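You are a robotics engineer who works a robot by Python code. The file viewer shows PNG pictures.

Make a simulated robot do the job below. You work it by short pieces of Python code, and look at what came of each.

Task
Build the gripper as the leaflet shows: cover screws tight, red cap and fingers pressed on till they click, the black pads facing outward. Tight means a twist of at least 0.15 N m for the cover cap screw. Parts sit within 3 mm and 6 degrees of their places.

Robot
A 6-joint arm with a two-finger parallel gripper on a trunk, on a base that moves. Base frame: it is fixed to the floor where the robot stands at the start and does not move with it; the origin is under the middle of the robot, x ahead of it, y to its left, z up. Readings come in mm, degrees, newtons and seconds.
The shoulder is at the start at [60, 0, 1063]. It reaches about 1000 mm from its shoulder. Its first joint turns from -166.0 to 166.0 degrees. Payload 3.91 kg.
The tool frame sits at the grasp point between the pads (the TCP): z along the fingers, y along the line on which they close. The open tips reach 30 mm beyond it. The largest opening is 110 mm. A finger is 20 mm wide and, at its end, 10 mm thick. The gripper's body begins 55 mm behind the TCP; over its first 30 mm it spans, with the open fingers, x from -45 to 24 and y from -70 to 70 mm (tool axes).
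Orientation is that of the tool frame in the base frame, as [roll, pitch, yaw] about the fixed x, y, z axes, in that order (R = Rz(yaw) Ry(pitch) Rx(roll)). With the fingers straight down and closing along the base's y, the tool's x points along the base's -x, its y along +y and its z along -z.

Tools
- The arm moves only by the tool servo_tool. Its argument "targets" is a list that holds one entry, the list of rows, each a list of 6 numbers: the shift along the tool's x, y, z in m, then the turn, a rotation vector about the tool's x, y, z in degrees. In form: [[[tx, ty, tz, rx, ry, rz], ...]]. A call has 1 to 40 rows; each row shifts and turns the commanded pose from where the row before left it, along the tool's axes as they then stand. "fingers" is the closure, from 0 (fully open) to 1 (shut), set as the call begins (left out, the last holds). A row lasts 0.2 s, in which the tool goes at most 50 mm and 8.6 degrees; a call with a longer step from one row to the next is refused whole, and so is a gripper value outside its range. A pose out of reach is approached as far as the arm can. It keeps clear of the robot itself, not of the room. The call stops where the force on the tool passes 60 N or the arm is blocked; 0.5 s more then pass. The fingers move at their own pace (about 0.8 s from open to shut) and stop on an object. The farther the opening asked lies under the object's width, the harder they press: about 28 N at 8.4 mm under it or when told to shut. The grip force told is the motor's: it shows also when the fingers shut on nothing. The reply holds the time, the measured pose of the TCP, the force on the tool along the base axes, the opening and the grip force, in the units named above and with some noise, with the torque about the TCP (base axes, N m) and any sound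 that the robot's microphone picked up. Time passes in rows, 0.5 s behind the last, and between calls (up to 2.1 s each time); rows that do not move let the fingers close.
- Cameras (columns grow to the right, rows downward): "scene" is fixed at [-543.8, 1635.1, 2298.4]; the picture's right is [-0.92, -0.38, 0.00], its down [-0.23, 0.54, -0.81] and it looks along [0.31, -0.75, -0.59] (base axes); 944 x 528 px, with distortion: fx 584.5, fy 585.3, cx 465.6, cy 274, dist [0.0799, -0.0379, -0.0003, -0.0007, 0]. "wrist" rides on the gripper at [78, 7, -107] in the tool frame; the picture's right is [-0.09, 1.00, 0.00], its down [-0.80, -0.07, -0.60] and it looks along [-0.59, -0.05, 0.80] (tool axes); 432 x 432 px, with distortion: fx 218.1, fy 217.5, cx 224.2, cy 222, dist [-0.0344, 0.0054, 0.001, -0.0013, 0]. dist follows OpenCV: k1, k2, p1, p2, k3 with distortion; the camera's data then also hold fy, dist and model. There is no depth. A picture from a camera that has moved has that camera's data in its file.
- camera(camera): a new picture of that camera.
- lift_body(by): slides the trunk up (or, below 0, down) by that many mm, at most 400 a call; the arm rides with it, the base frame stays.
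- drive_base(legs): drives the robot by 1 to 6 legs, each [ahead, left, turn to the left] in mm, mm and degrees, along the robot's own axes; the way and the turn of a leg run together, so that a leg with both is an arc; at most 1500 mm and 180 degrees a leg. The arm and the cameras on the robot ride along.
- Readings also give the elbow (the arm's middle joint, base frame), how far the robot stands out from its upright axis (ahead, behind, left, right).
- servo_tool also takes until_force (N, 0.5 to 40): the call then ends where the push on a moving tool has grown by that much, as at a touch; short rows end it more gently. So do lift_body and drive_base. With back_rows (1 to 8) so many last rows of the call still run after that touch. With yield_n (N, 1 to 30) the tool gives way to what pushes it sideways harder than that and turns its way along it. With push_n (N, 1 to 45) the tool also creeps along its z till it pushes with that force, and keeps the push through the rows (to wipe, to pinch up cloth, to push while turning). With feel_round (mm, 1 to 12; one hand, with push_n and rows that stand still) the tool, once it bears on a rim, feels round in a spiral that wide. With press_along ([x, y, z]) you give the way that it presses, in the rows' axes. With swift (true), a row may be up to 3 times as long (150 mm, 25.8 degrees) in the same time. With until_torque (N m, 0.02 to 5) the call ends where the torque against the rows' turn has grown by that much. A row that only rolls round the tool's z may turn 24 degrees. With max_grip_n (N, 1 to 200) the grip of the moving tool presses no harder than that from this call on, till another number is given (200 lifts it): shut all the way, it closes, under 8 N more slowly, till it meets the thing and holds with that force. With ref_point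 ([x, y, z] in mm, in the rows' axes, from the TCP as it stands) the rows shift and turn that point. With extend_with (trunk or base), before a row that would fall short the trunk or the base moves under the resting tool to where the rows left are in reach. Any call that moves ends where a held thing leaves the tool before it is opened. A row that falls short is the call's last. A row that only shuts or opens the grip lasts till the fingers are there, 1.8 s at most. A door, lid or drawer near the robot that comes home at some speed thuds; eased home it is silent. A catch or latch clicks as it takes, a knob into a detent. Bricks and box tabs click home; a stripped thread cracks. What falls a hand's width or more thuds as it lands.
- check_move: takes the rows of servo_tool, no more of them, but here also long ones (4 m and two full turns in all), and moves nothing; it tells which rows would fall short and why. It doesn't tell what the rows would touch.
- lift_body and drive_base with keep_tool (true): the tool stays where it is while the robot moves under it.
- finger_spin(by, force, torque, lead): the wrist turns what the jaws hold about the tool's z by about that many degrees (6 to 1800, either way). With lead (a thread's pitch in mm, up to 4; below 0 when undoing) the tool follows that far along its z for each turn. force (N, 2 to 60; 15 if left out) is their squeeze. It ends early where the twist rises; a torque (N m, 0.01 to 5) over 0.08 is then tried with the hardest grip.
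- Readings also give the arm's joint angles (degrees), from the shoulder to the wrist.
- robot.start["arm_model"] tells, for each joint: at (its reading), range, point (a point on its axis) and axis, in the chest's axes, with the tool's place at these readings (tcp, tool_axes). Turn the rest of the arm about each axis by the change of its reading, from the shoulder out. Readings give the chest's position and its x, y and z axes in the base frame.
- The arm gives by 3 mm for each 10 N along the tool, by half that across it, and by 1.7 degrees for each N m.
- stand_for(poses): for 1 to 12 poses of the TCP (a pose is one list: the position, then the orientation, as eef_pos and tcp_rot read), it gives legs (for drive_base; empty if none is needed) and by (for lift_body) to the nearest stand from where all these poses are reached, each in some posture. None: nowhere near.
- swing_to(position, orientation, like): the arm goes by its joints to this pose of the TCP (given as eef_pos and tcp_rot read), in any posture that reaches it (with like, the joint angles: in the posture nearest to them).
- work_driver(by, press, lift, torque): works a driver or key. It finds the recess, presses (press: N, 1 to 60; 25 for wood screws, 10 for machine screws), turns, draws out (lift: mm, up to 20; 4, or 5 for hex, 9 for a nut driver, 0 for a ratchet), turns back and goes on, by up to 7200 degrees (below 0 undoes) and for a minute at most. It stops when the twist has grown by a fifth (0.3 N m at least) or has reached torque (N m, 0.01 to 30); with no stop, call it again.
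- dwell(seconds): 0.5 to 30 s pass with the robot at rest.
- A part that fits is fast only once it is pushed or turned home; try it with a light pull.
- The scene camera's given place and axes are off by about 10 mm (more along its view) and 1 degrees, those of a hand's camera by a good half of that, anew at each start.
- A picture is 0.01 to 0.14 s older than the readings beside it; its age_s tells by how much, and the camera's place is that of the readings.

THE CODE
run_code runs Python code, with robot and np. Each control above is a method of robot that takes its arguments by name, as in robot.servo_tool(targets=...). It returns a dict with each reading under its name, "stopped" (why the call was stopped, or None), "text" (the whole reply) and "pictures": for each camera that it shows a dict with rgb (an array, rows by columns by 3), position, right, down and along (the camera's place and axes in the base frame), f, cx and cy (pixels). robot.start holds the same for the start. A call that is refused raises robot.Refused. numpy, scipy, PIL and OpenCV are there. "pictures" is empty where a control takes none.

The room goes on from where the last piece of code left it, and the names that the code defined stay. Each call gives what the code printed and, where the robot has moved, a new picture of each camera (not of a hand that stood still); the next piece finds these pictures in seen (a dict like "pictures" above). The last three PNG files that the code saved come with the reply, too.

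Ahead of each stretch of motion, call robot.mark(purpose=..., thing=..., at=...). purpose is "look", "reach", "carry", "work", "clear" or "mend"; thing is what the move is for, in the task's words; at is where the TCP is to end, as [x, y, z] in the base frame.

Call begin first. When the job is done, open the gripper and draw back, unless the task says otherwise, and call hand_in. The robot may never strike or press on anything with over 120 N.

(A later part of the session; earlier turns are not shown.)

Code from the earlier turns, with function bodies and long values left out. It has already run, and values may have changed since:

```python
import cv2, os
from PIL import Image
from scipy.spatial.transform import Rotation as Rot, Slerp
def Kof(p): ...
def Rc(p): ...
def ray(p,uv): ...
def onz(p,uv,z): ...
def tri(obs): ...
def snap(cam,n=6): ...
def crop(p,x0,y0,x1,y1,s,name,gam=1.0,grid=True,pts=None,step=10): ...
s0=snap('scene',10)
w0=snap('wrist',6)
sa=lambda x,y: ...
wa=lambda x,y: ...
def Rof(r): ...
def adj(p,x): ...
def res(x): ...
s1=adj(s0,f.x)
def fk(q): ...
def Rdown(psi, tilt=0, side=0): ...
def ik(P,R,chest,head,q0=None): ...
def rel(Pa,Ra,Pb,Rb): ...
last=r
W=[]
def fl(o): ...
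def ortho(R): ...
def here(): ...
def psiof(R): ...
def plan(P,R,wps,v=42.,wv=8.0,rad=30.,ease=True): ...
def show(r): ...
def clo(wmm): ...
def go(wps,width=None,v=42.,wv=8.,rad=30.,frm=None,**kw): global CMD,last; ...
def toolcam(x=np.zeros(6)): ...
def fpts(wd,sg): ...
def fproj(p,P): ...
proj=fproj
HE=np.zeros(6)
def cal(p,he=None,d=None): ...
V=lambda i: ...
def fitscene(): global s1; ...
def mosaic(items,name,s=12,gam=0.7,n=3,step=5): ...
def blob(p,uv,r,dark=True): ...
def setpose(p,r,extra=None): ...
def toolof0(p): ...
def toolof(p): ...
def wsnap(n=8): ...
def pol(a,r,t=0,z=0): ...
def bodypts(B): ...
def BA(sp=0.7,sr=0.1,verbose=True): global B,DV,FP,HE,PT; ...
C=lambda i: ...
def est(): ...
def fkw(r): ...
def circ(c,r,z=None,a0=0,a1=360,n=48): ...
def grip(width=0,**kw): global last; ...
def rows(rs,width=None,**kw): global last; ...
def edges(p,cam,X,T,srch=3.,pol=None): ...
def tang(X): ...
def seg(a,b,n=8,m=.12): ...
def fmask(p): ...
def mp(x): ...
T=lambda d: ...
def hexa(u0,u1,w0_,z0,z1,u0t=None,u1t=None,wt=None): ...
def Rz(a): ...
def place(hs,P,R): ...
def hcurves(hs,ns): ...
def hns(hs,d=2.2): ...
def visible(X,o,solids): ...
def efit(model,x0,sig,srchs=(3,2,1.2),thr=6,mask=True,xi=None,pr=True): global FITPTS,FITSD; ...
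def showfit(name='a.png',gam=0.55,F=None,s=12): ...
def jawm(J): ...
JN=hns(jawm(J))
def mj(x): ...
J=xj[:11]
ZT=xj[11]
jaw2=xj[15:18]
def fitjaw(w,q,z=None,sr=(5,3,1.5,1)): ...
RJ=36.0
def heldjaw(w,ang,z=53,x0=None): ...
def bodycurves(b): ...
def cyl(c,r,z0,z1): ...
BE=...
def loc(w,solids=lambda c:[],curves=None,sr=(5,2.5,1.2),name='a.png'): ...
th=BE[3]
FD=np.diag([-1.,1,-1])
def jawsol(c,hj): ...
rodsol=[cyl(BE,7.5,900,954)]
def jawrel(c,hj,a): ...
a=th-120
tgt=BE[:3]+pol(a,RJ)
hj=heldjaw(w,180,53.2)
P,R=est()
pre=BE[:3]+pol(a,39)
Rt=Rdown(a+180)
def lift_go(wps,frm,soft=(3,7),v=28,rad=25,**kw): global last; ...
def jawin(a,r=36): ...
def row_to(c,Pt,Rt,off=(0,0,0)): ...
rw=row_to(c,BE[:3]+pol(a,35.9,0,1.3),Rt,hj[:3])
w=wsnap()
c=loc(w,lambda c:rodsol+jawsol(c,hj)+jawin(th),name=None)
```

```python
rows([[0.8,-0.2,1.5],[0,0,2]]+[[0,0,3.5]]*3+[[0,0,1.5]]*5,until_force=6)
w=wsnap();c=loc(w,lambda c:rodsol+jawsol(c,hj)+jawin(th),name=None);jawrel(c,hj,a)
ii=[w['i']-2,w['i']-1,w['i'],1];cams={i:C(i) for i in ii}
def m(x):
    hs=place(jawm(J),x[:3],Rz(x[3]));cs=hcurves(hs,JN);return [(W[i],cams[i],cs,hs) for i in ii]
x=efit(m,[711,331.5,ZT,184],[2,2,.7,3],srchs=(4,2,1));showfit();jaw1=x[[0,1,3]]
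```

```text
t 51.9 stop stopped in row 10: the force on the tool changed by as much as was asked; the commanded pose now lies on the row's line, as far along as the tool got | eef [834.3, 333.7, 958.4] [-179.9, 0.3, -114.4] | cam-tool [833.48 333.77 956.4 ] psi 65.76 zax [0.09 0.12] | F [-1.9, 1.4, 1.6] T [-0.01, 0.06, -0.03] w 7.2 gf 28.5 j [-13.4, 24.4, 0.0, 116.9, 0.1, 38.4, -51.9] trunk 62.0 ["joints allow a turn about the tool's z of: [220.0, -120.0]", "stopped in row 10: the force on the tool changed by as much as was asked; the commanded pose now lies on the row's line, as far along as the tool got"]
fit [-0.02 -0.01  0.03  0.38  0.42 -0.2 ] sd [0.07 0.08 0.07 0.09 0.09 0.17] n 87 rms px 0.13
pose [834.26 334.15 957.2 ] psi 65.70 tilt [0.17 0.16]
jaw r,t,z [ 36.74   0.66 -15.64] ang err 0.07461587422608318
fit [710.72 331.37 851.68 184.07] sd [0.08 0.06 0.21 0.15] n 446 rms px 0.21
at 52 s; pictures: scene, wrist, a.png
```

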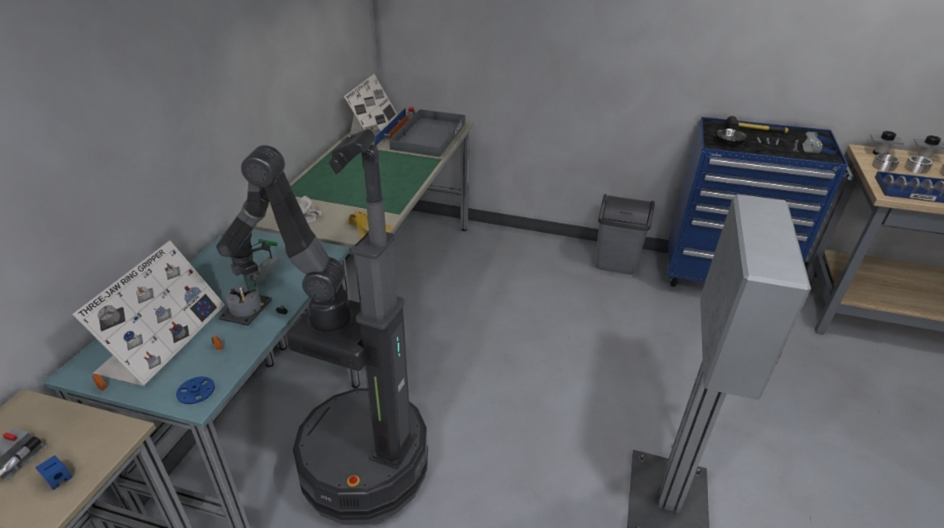

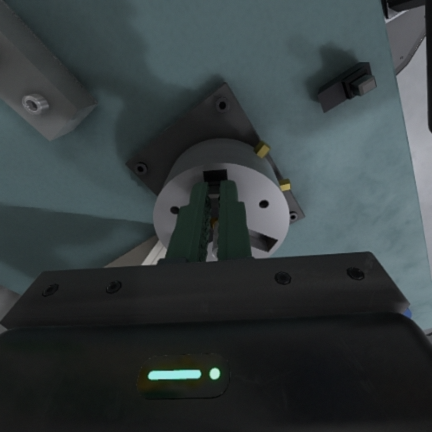

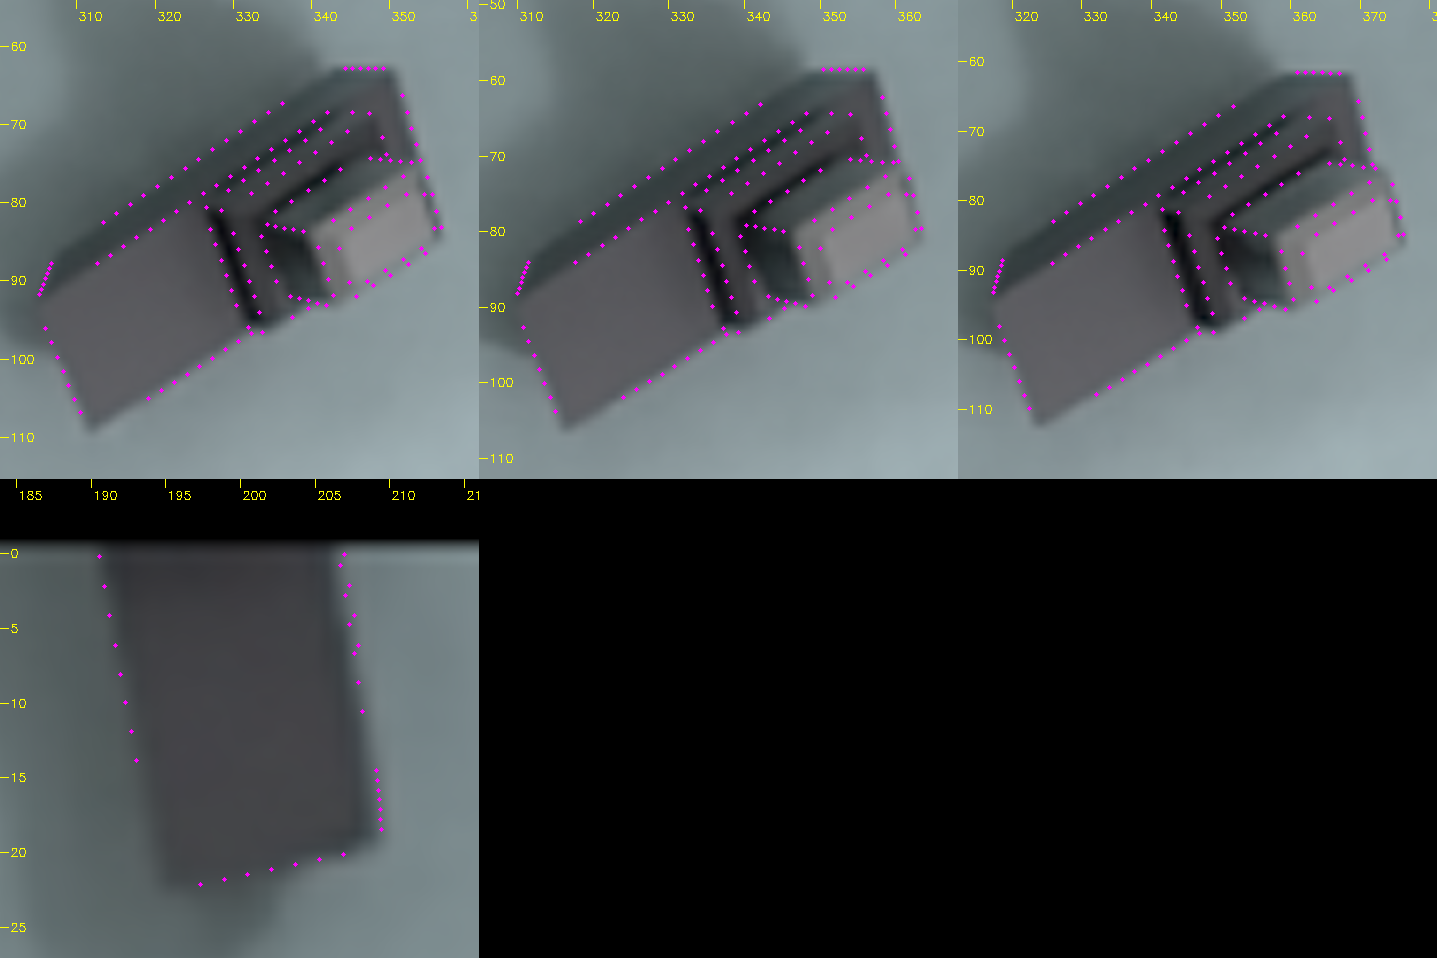

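```python
P,R=c['P'],c['R'];Rj=Rdown(jaw1[2]-180)
wp=[([P[0],P[1],992],Rt),([jaw1[0]+5,jaw1[1],975],Rdown(12)),([jaw1[0],jaw1[1],945],Rj),([jaw1[0],jaw1[1],912],Rj)]
ck=robot.check_move(targets=[plan(P,R,wp+[([jaw1[0],jaw1[1],900],Rj)])])['text'];print(ck)
if 'every row' in ck:
    robot.mark(purpose='clear',thing='jaw',at=[P[0],P[1],992])
    grip(26)
    robot.mark(purpose='reach',thing='jaw',at=[jaw1[0],jaw1[1],904])
    go(wp,frm=est(),rad=15,v=35)
    w=wsnap();x,c=fitjaw(w,jaw1)
```

```text
every row is in reach
t 52.5 stop None | eef [834.7, 333.4, 957.9] [-179.9, 0.2, -114.4] | cam-tool [834.84 333.81 956.75] psi 65.69 zax [0.08 0.16] | F [0.5, 1.1, 0.2] T [-0.01, -0.01, 0.02] w 26.3 gf 0.1 j [-13.4, 24.5, 0.0, 116.8, 0.1, 38.5, -51.9] trunk 62.0 ['mean force: [-0.85, 0.21, 0.82]', "joints allow a turn about the tool's z of: [220.0, -120.0]"]
t 55.0 stop None | eef [710.9, 329.3, 912.6] [180.0, 0.0, -176.0] | cam-tool [712.21 329.94 911.  ] psi 4.13 zax [0.01 0.22] | F [0.3, 0.2, -0.1] T [-0.01, -0.02, 0.02] w 26.3 gf 0.1 j [-20.9, 24.2, 0.0, 138.3, 0.1, 17.5, 17.2] trunk 62.0 ["joints allow a turn about the tool's z of: [150.0, -190.0]"]
fit [710.09 330.88 851.32 183.82] sd [0.2  0.04 0.4  0.2 ] n 165 rms px 0.23
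in tool [ 1.38  1.24 60.48] dpsi -0.24042448704653907
at 55 s; pictures: scene, wrist, a.png
```

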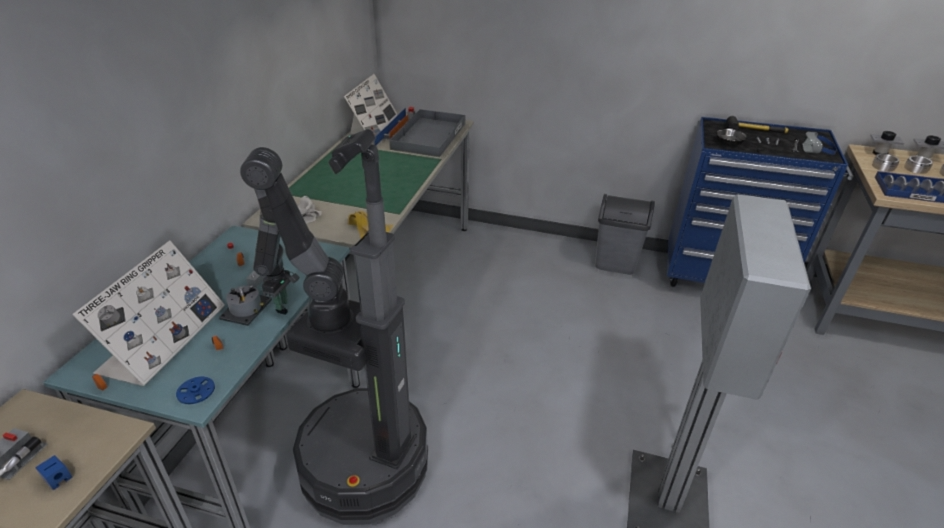

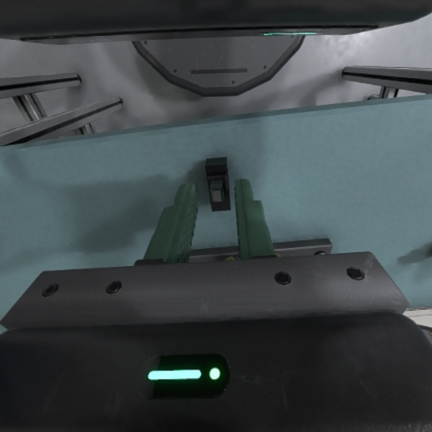

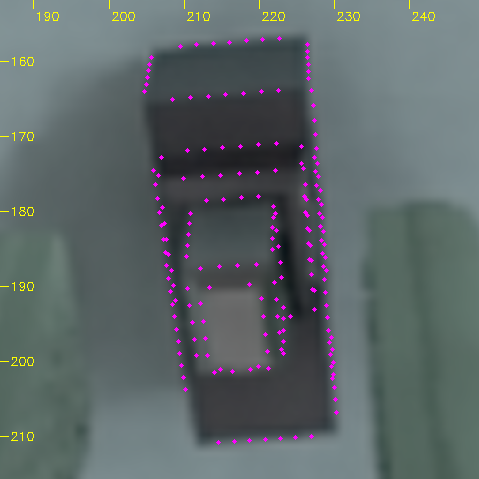

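```python
rows([[1.2,1.1,4,0,0,0.2],[0,0,3.4]])
grip(0)
a=th+120;tgt=BE[:3]+pol(a,RJ)
robot.mark(purpose='carry',thing='jaw',at=[tgt[0],tgt[1],958])
w=wsnap();hj=heldjaw(w,180,53.2);showfit('b.png');hj[3]=179.8
P,R=est();pre=BE[:3]+pol(a,38.5);Rt=Rdown(a-180)
lift_go([([P[0]+12,P[1]+12,995],Rdown(-14)),([pre[0],pre[1],1012],Rt),([pre[0],pre[1],979],Rt)],(P,R))
w=wsnap()
sol=lambda c:rodsol+jawsol(c,hj)+jawin(th)+jawin(th-120)
c=loc(w,sol);jawrel(c,hj,a)
```

```text
t 55.7 stop None | eef [708.7, 332.8, 904.5] [180.0, 0.0, -175.9] | cam-tool [707.86 331.42 904.94] psi 4.23 zax [0.03 0.19] | F [0.2, 0.6, 0.2] T [0.01, 0.01, 0.03] w 26.3 gf 0.0 j [-21.7, 26.1, 0.0, 138.9, 0.1, 14.9, 17.9] trunk 62.0 ["joints allow a turn about the tool's z of: [150.0, -190.0]"]
t 56.4 stop None | eef [708.3, 330.7, 903.9] [180.0, 0.0, -175.9] | cam-tool [710.09 330.31 904.21] psi 4.11 zax [-0.06  0.11] | F [0.1, -0.2, -0.5] T [-0.01, 0.01, -0.02] w 7.5 gf 28.4 j [-21.4, 26.2, 0.0, 138.8, 0.1, 14.9, 17.7] trunk 62.0 ['mean force: [-0.03, 0.01, -0.2]', "joints allow a turn about the tool's z of: [150.0, -190.0]"]
fit [ -0.68  -0.22  53.73 179.95] sd [0.33 0.18 0.7  0.72] n 41 rms px 0.24
t 59.6 stop None | eef [826.9, 402.0, 976.5] [179.6, -0.1, 125.3] | cam-tool [827.06 398.22 979.19] psi -54.60 zax [0.31 0.19] | F [-0.1, 0.4, 0.0] T [0.0, 0.0, -0.03] w 7.4 gf 27.9 j [-25.1, 21.5, 0.0, 115.5, 0.1, 42.6, 80.2] trunk 62.0 ["joints allow a turn about the tool's z of: [90.0, -250.0]"]
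fit [-0.   -0.01  0.01 -0.09  0.77  0.26] sd [0.08 0.07 0.07 0.12 0.12 0.21] n 68 rms px 0.12
pose [826.89 400.88 978.1 ] psi -54.64 tilt [0.3  0.25]
jaw r,t,z [39.37 -1.69  4.56] ang err -0.271053788958568
at 60 s; pictures: scene, wrist, b.png, a.png
```

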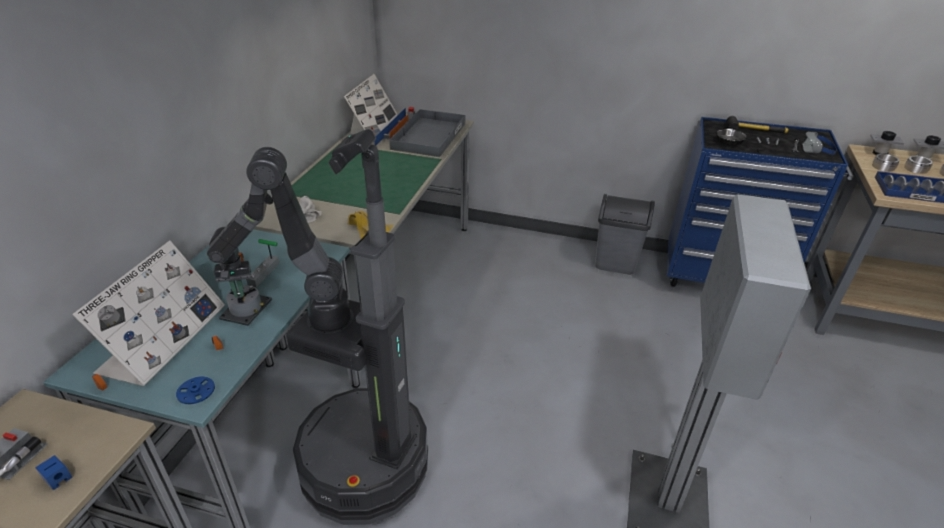

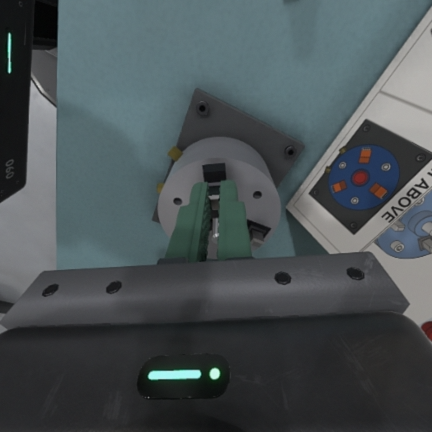

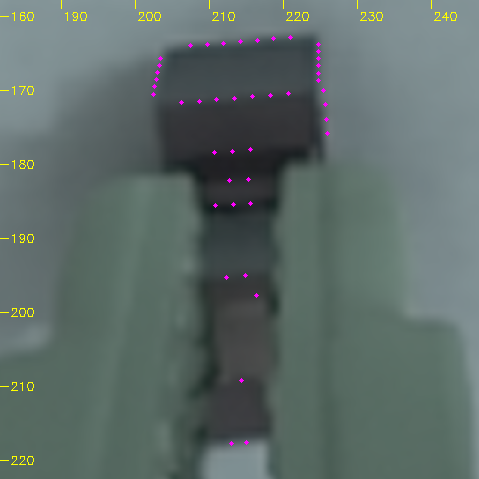

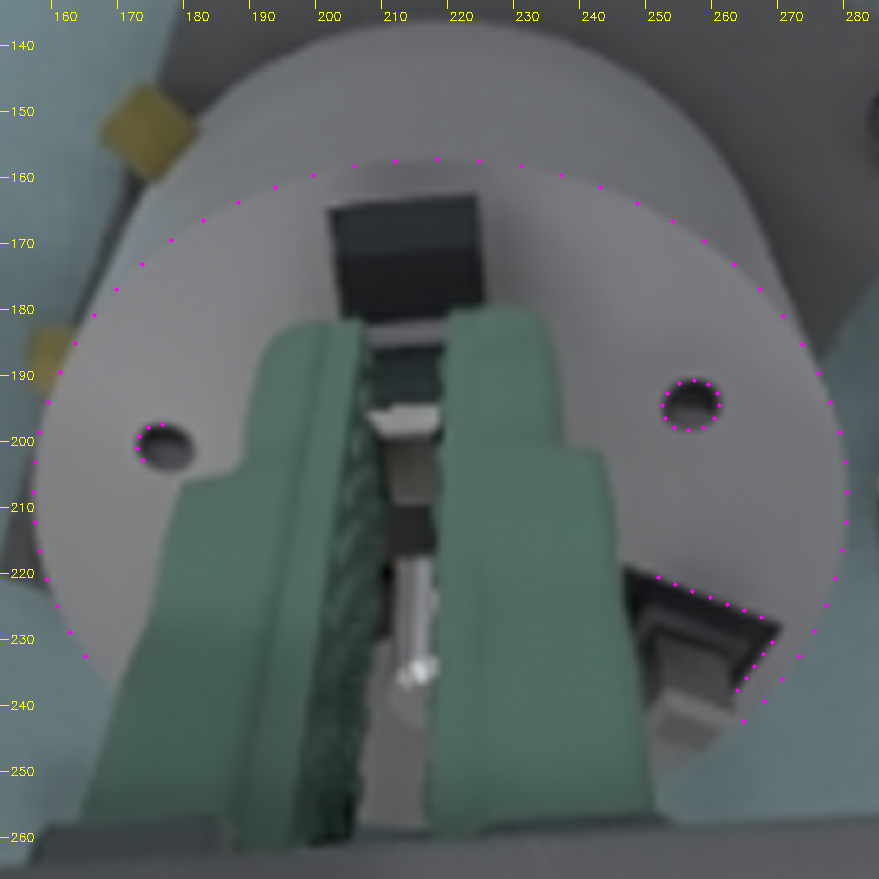

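```python
rw=row_to(c,BE[:3]+pol(a,35.9,0,1.2),Rt,hj[:3]);rw[3:]=[v*.5 for v in rw[3:]];print(np.array(rw))
rows([rw])
w=wsnap();c=loc(w,sol,name=None);jawrel(c,hj,a)
rw=row_to(c,BE[:3]+pol(a,35.9,0,0.3),c['R'],hj[:3]);print(np.array(rw))
rows([[rw[0]*.8,rw[1]*.8,max(rw[2],.5)],[0,0,1.2],[0,0,1.5]]+[[0,0,3.5]]*3+[[0,0,1.5]]*5,until_force=6)
w=wsnap();c=loc(w,sol);jawrel(c,hj,a)
```

```text
[-3.44 -1.35  3.34  0.19 -0.01 -0.04]
t 60.7 stop None | eef [826.7, 397.5, 976.1] [-179.9, -0.1, 125.3] | cam-tool [827.06 397.06 975.06] psi -54.59 zax [-0.13  0.05] | F [0.2, 0.0, -0.7] T [0.01, 0.0, 0.03] w 7.4 gf 28.0 j [-24.4, 22.1, 0.0, 115.4, 0.1, 42.7, 79.4] trunk 62.0 ["joints allow a turn about the tool's z of: [90.0, -250.0]"]
fit [-0.   -0.    0.03  0.65 -0.33 -0.6 ] sd [0.08 0.07 0.07 0.11 0.11 0.2 ] n 80 rms px 0.16
pose [827.53 396.95 974.98] psi -54.61 tilt [-0.13  0.03]
jaw r,t,z [35.86  0.51  1.43] ang err -0.2384710758003621
[0.04 0.51 1.13 0.   0.   0.  ]
t 63.5 stop stopped in row 11: the force on the tool changed by as much as was asked; the commanded pose now lies on the row's line, as far along as the tool got | eef [828.0, 395.7, 958.6] [-179.8, -0.1, 125.3] | cam-tool [828.93 396.84 958.59] psi -54.61 zax [-0.24  0.04] | F [0.3, 0.2, -1.2] T [0.01, -0.01, -0.05] w 7.4 gf 28.2 j [-24.3, 24.6, 0.0, 116.1, 0.1, 39.6, 79.3] trunk 62.0 ["joints allow a turn about the tool's z of: [90.0, -250.0]", "stopped in row 11: the force on the tool changed by as much as was asked; the commanded pose now lies on the row's line, as far along as the tool got"]
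fit [-0.02  0.01  0.03  0.37  0.28  0.03] sd [0.08 0.07 0.07 0.1  0.1  0.18] n 77 rms px 0.14
pose [828.84 396.55 958.63] psi -54.63 tilt [-0.24 -0.01]
jaw r,t,z [ 34.8   -0.22 -14.92] ang err -0.25718272624544625
at 64 s; pictures: scene, wrist, a.png
```

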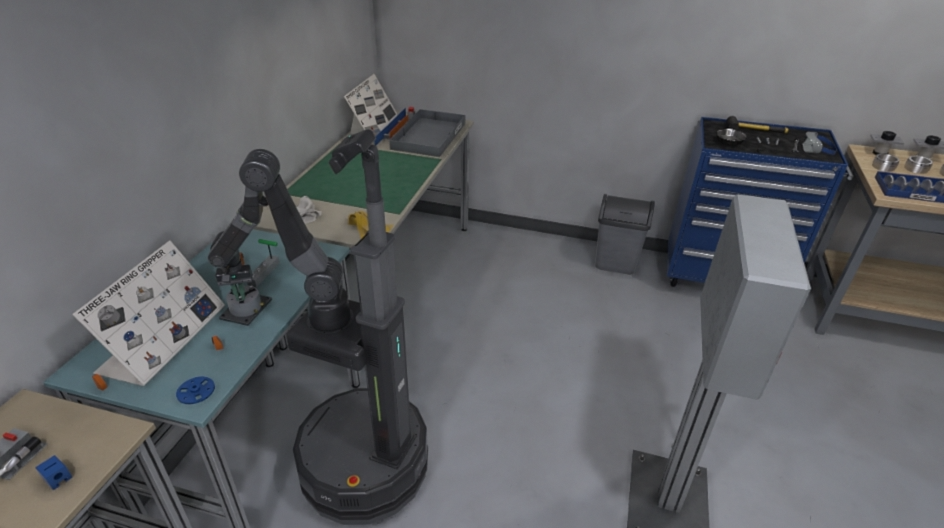

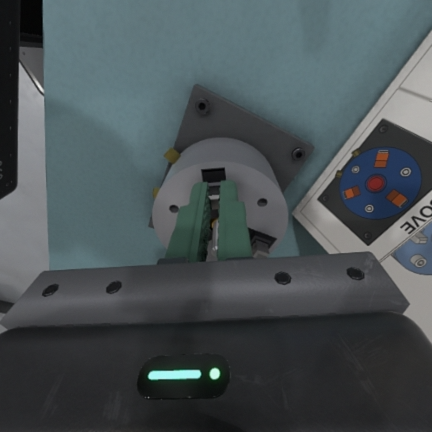

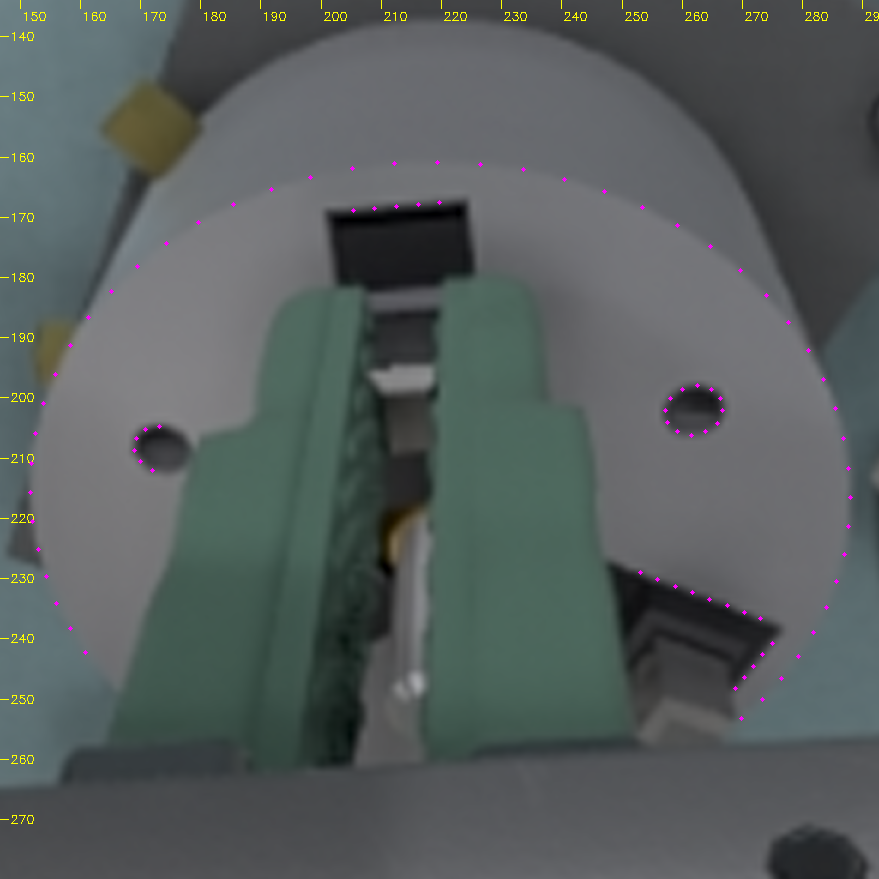

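```python
def ortho_view(p,cam,c0,half,s,name=None,gam=0.7,ex=(0,-1,0),ey=(-1,0,0),grid=10):
    n=int(2*half*s);g=(np.arange(n)-n/2)/s;U,Vv=np.meshgrid(g,g)
    X=np.array(c0,float)+U.reshape(-1,1)*np.array(ex)+Vv.reshape(-1,1)*np.array(ey);uv=proj(cam,X).astype(np.float32).reshape(n,n,2)
    o=cv2.remap(p['rgb'].astype(np.float32),uv[...,0],uv[...,1],cv2.INTER_CUBIC);o=(255*(np.clip(o,0,255)/255)**gam).astype(np.uint8)
    for t in range(-int(half/grid)*grid,int(half)+1,grid):
        k=int(n/2+t*s);cv2.line(o,(k,0),(k,8),(255,255,0));cv2.putText(o,str(t),(k+2,20),0,.4,(255,255,0));cv2.line(o,(0,k),(8,k),(255,255,0));cv2.putText(o,str(t),(10,k+4),0,.4,(255,255,0))
    if name: Image.fromarray(o).save(name)
    return o
ly=pol(5.43+90,1);lup=pol(5.43,np.sin(np.radians(30)),0,np.cos(np.radians(30)));ln=np.cross(ly,lup)
cc=C(w['i']-2);o_,d_=ray(cc,(359.5,178));X=o_+d_*((PT['lf1']-o_)@ln)/(d_@ln)
ortho_view(W[w['i']-2],cc,X,40,12,'a.png',ex=-ly,ey=-lup,grid=5)
Image.fromarray(np.hstack([ortho_view(w0,C(-1),[735,755,856],75,4.5),ortho_view(s0,s1,[735,755,856],75,4.5)])).save('b.png')
```

```text
at 64 s; pictures: a.png, b.png
```

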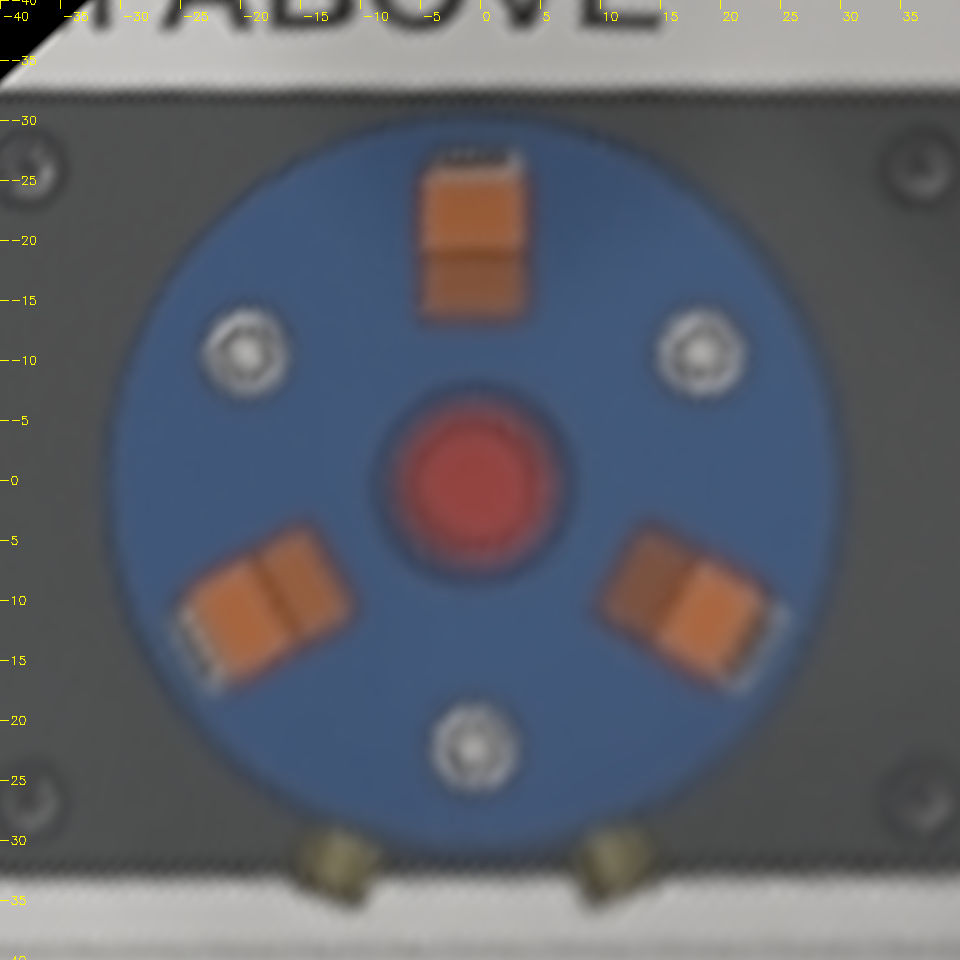

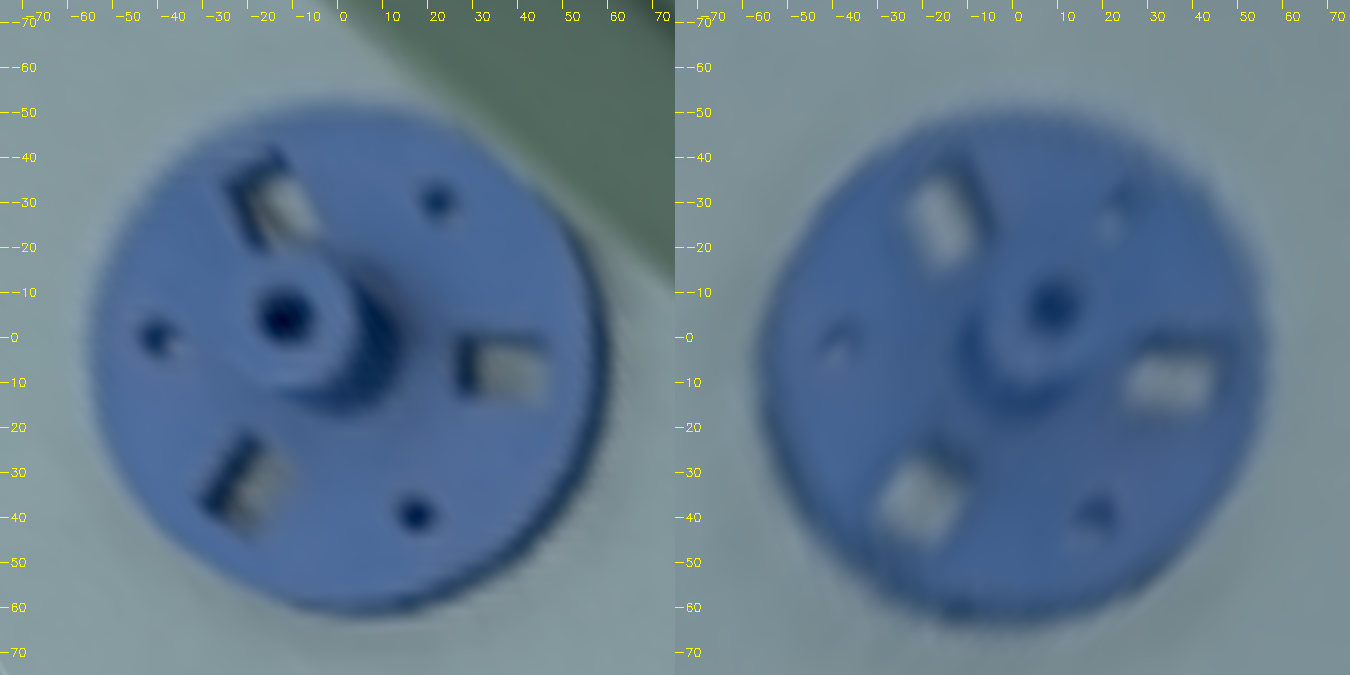

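```python
P,R=c['P'],c['R']
robot.mark(purpose='clear',thing='jaw',at=[P[0],P[1],992])
grip(24)
cov=np.array([731,754.7,25.2]);Rj=Rdown(cov[2])
robot.mark(purpose='reach',thing='cover',at=[cov[0],cov[1],888])
go([([P[0],P[1],995],Rt),([cov[0],cov[1],975],Rj),([cov[0],cov[1],915],Rj)],frm=est(),rad=15,v=38,width=48)
w=wsnap();c=cal(w)
ortho_view(w,c,[731,754.7,856],70,8,'a.png')
```

```text
t 64.3 stop None | eef [828.5, 396.5, 958.2] [179.8, -0.1, 125.3] | cam-tool [828.33 394.69 957.92] psi -54.61 zax [0.2  0.18] | F [-0.1, 0.6, 0.9] T [0.05, 0.0, 0.0] w 24.2 gf 0.0 j [-24.2, 24.5, 0.0, 116.4, 0.1, 38.9, 79.3] trunk 62.0 ['mean force: [-0.23, -0.1, -0.52]', "joints allow a turn about the tool's z of: [90.0, -250.0]"]
t 68.1 stop None | eef [731.9, 754.5, 915.9] [-179.9, -0.4, -154.8] | cam-tool [732.46 755.02 915.19] psi 25.38 zax [-0.38 -0.26] | F [0.4, -0.4, 0.6] T [-0.02, 0.0, 0.0] w 48.4 gf 0.1 j [-69.8, 43.7, 0.0, 90.5, 0.3, 46.2, 44.8] trunk 62.0 ["joints allow a turn about the tool's z of: [120.0, -210.0]"]
at 68 s; pictures: scene, wrist, a.png
```

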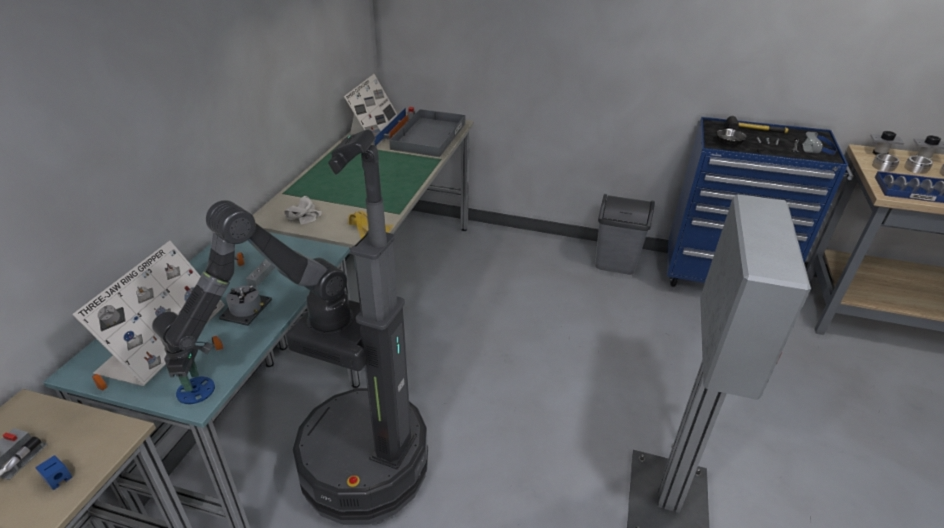

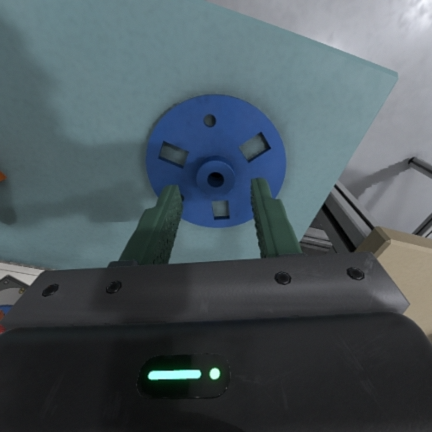

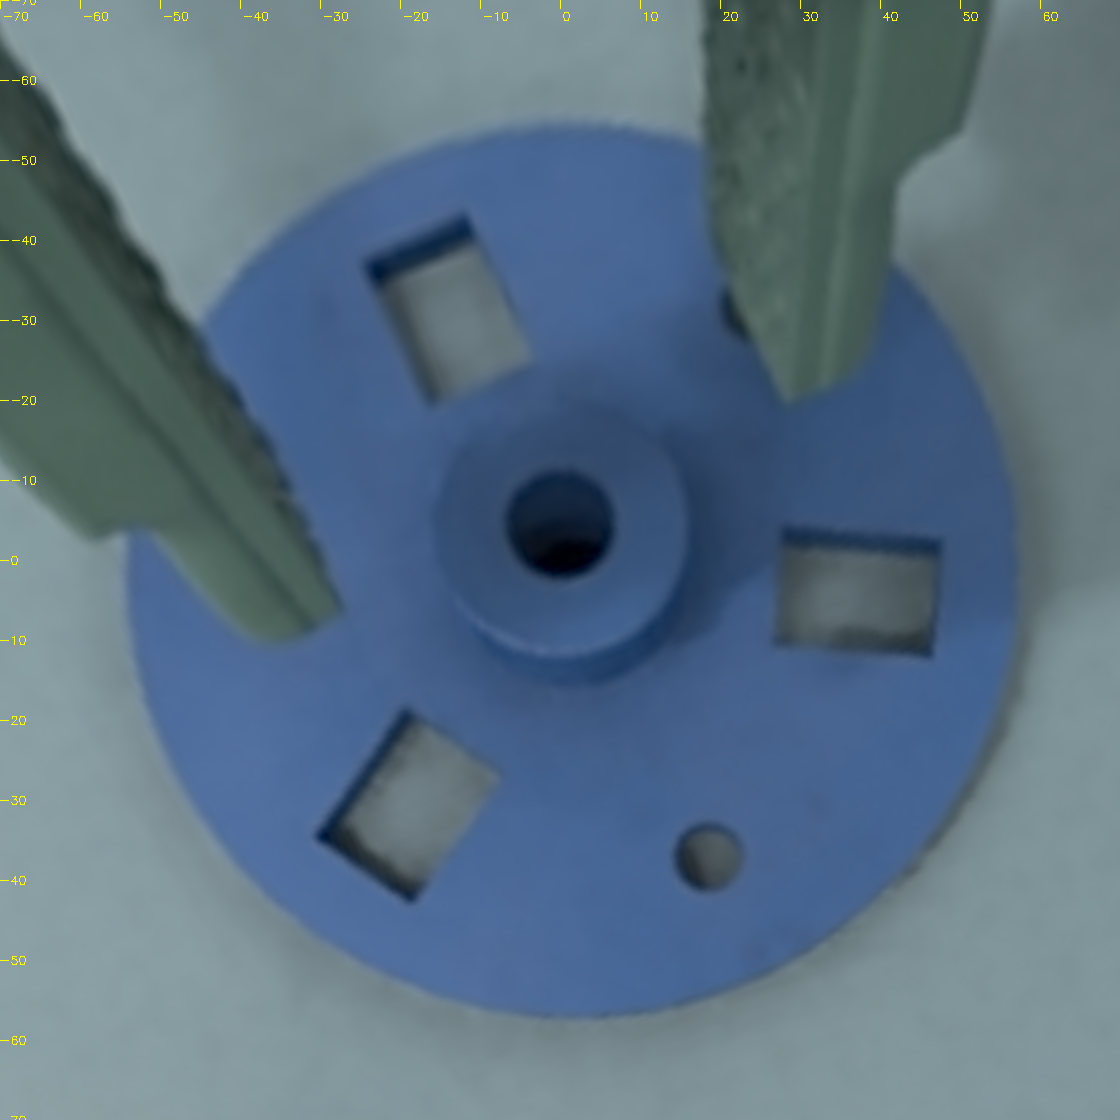

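```python
def covcurves(D,holes=True):
    Rc_,r0,r1,hw,rh,r2,rb,hb,rc=D;o=np.zeros(3);cs=[circ(o,Rc_,None,-110,110,44),circ(o,rb,hb,n=24),circ(o,rc,hb,n=16)]
    for k in range(3):
        a=120*k;cs+=[seg(pol(a,r0,hw),pol(a,r1,hw),7),seg(pol(a,r0,-hw),pol(a,r1,-hw),7),seg(pol(a,r1,hw),pol(a,r1,-hw),5,.2),seg(pol(a,r0,hw),pol(a,r0,-hw),5,.2)]
        if holes: cs.append(circ(pol(a+60,rh),r2,n=12))
    return cs
CD=np.array([55.82,26,45.5,7.3,39.87,4.2,15,10,6.3])
x=efit(lambda x:[(w,c,place(covcurves(x[4:]),x[:3],Rz(x[3])))],np.r_[730,753.2,856,25.5,CD],[2,2,1,2,.1,1,1,1,.1,1,1,2,1],srchs=(2.5,1.5,1));showfit(s=22)
CD=x[4:];xc=x[:4];print('in tool',c['R'].T@(x[:3]-c['P']),x[3]-psiof(c['R']))
```

```text
fit [729.95 753.24 855.87  25.41  55.82  25.79  46.01   7.49  39.86   4.37  15.    11.95   6.31] sd [0.13 0.06 0.3  0.08 0.09 0.12 0.12 0.06 0.08 0.08 0.1  0.23 0.09] n 144 rms px 0.17
in tool [ 2.22 -0.33 59.7 ] 0.11672067009713771
at 68 s; pictures: a.png
```

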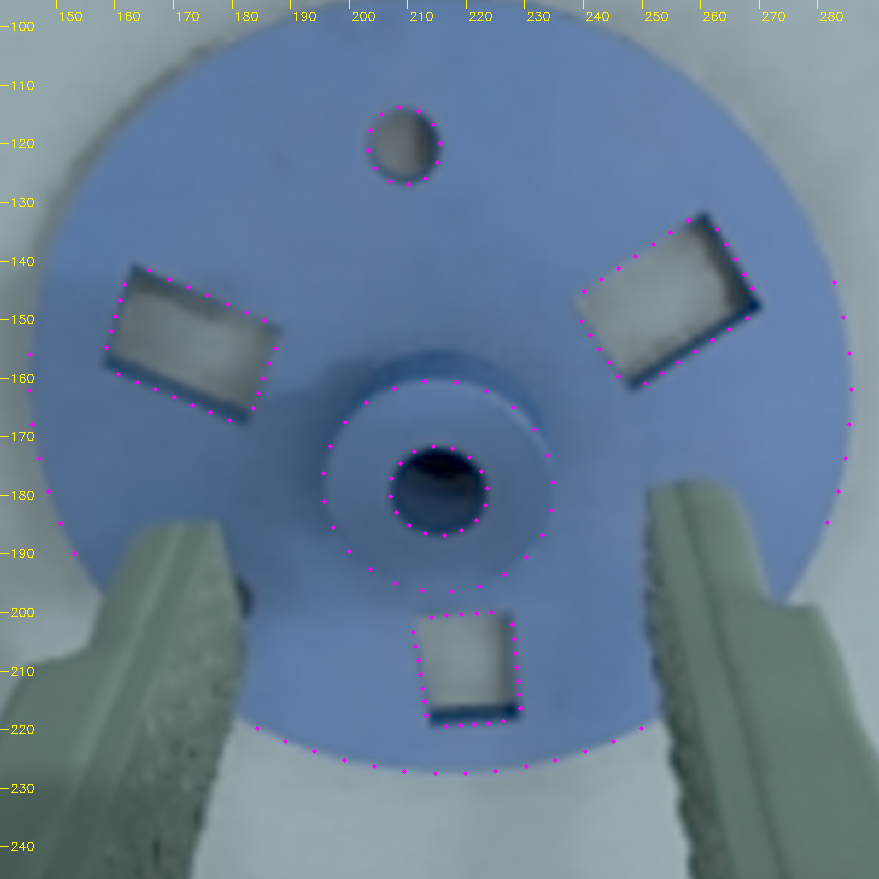

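```python
go([([xc[0],xc[1],898],Rdown(xc[3])),([xc[0],xc[1],888.2],Rdown(xc[3]))],frm=(c['P'],c['R']),v=12,width=42)
w=wsnap();tc=toolcam(HE)
def heldcov(w,x0,sr=(4,2,1)):
    return efit(lambda x:[(w,tc,place(covcurves(CD),x[:3],FD@Rot.from_rotvec(np.radians(x[3:])).as_matrix()))],x0,[2,2,2,.7,.7,2],srchs=sr)
hc=heldcov(w,[0,0,32.3,0,0,0]);showfit(s=20)
```

```text
t 69.5 stop None | eef [729.5, 752.9, 887.3] [-179.8, 0.0, -154.8] | cam-tool [731.24 753.26 886.93] psi 25.27 zax [ 0.06 -0.11] | F [0.1, 0.4, 0.0] T [-0.02, 0.0, 0.02] w 42.2 gf 0.0 j [-70.1, 46.6, 0.0, 91.8, -0.2, 41.7, 45.5] trunk 62.0 ["joints allow a turn about the tool's z of: [120.0, -210.0]"]
fit [-0.36  0.5  30.99  0.26 -0.03  0.1 ] sd [0.08 0.04 0.14 0.16 0.13 0.08] n 135 rms px 0.19
at 70 s; pictures: scene, wrist, a.png
```

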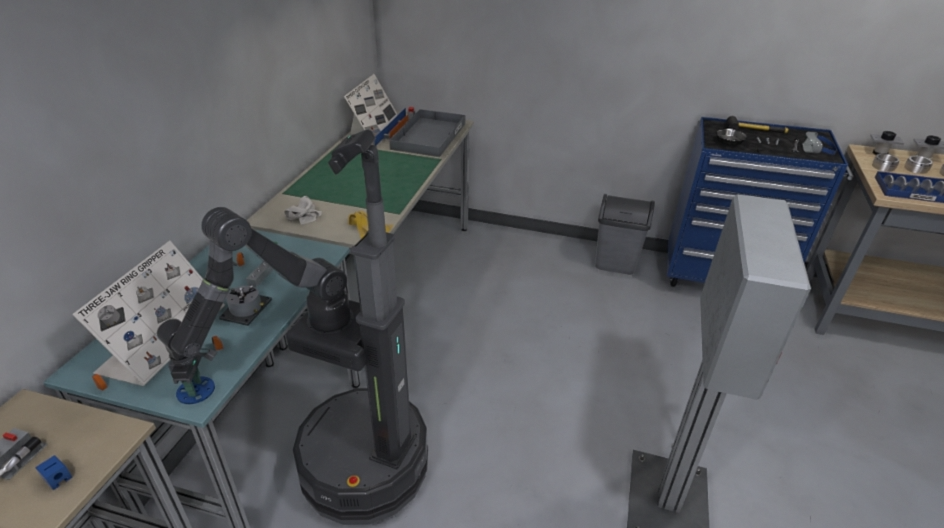

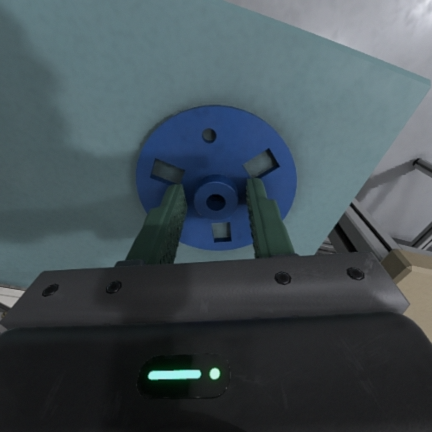

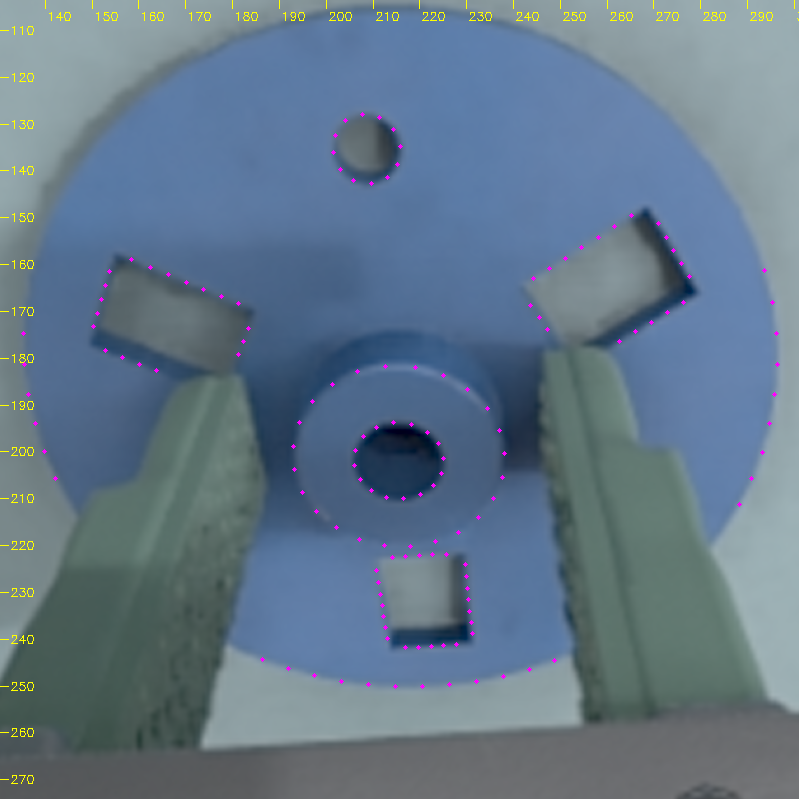

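```python
def platecurves(x):
    c=np.array([BE[0],BE[1],x[0]]);a,b=x[1:3];t=BE[3];q=[c+pol(t,-a,-b),c+pol(t,-a,b),c+pol(t,a,b),c+pol(t,a,-b)]
    cs=[seg(q[0],c+pol(t,-a,-36),10),seg(c+pol(t,-a,36),q[1],10),seg(q[1],q[2],24,.04),seg(q[3],q[0],24,.04)]
    for u in(-1,1):
        for v in(-1,1): cs.append(circ(c+pol(t,u*x[3],v*x[4]),x[6],x[5],n=12))
    return cs
bodysol=[cyl(BE,58,859,921)]
ii=[1,9,10,14,16];cams={i:C(i) for i in ii};print([(i,cams[i]['P']) for i in ii])
PL=efit(lambda x:[(W[i],cams[i],platecurves(x),bodysol) for i in ii],[859,60,80,48,68,865,3.2],[3,3,3,1,1,2,1],srchs=(3,2,1));showfit('b.png')
grip(0)
robot.mark(purpose='carry',thing='cover',at=[BE[0],BE[1],956])
P,R=est();Rt=Rdown(th)
lift_go([([P[0]+10,P[1]-40,985],Rdown(22)),([BE[0],BE[1],1012],Rt),([BE[0],BE[1],996],Rt)],(P,R),v=28)
w=wsnap();hc=heldcov(w,[-.3,0,31,0,0,0])
covsol=lambda c:place([cyl([hc[0],hc[1]],58,hc[2]-1,hc[2]+6)],c['P'],c['R'])
cvs=platecurves(PL)+[circ(BE,BE[7],n=72)]
c=loc(w,lambda c:covsol(c)+[cyl(BE,55,859,919)],cvs)
def covrel(c):
    Rk=c['R']@FD@Rot.from_rotvec(np.radians(hc[3:])).as_matrix();q=c['P']+c['R']@hc[:3]
    print('cover top centre - body',Rz(-th)@(q-BE[:3]),'rot',Rot.from_matrix(Rz(-th)@Rk).as_rotvec(degrees=True))
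covrel(c)
```

```text
[(1, array([ 849.77,  340.2 , 1067.68])), (9, array([ 849.93,  364.94, 1000.96])), (10, array([850.2 , 368.16, 960.41])), (14, array([888.57, 369.92, 981.13])), (16, array([883.5 , 370.26, 962.92]))]
fit [859.33  59.97  80.19  47.89  68.08 864.97   2.79] sd [0.33 0.03 0.11 0.04 0.08 0.21 0.03] n 464 rms px 0.19
t 70.7 stop None | eef [729.5, 753.1, 887.7] [-179.7, -0.1, -154.8] | cam-tool [730.58 753.96 885.92] psi 25.27 zax [-0.08 -0.17] | F [-0.4, -0.1, -0.8] T [0.02, 0.02, 0.0] w 29.4 gf 27.8 j [-70.1, 46.5, 0.0, 91.7, -0.2, 41.9, 45.4] trunk 62.0 ['mean force: [-0.12, 0.16, 0.32]', "joints allow a turn about the tool's z of: [120.0, -210.0]"]
t 75.7 stop None | eef [846.5, 368.8, 995.0] [179.7, 0.3, -174.7] | cam-tool [846.   368.53 995.49] psi 5.43 zax [0.21 0.54] | F [-0.2, -0.1, -1.5] T [0.0, 0.01, 0.0] w 29.4 gf 27.5 j [-18.5, 20.6, 0.0, 112.4, 0.3, 46.6, 13.4] trunk 62.0 ["joints allow a turn about the tool's z of: [160.0, -180.0]"]
fit [-0.92  0.08 31.37  0.16 -0.27  0.18] sd [0.09 0.05 0.14 0.15 0.14 0.1 ] n 126 rms px 0.20
fit [ 0.02 -0.03 -0.01  0.54 -0.11 -0.42] sd [0.08 0.07 0.05 0.17 0.22 0.25] n 69 rms px 0.19
pose [846.79 368.55 994.83] psi 5.35 tilt [0.27 0.46]
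cover top centre - body [-0.82  1.68 43.65] rot [ 0.58 -0.58  0.1 ]
at 76 s; pictures: scene, wrist, b.png, a.png
```

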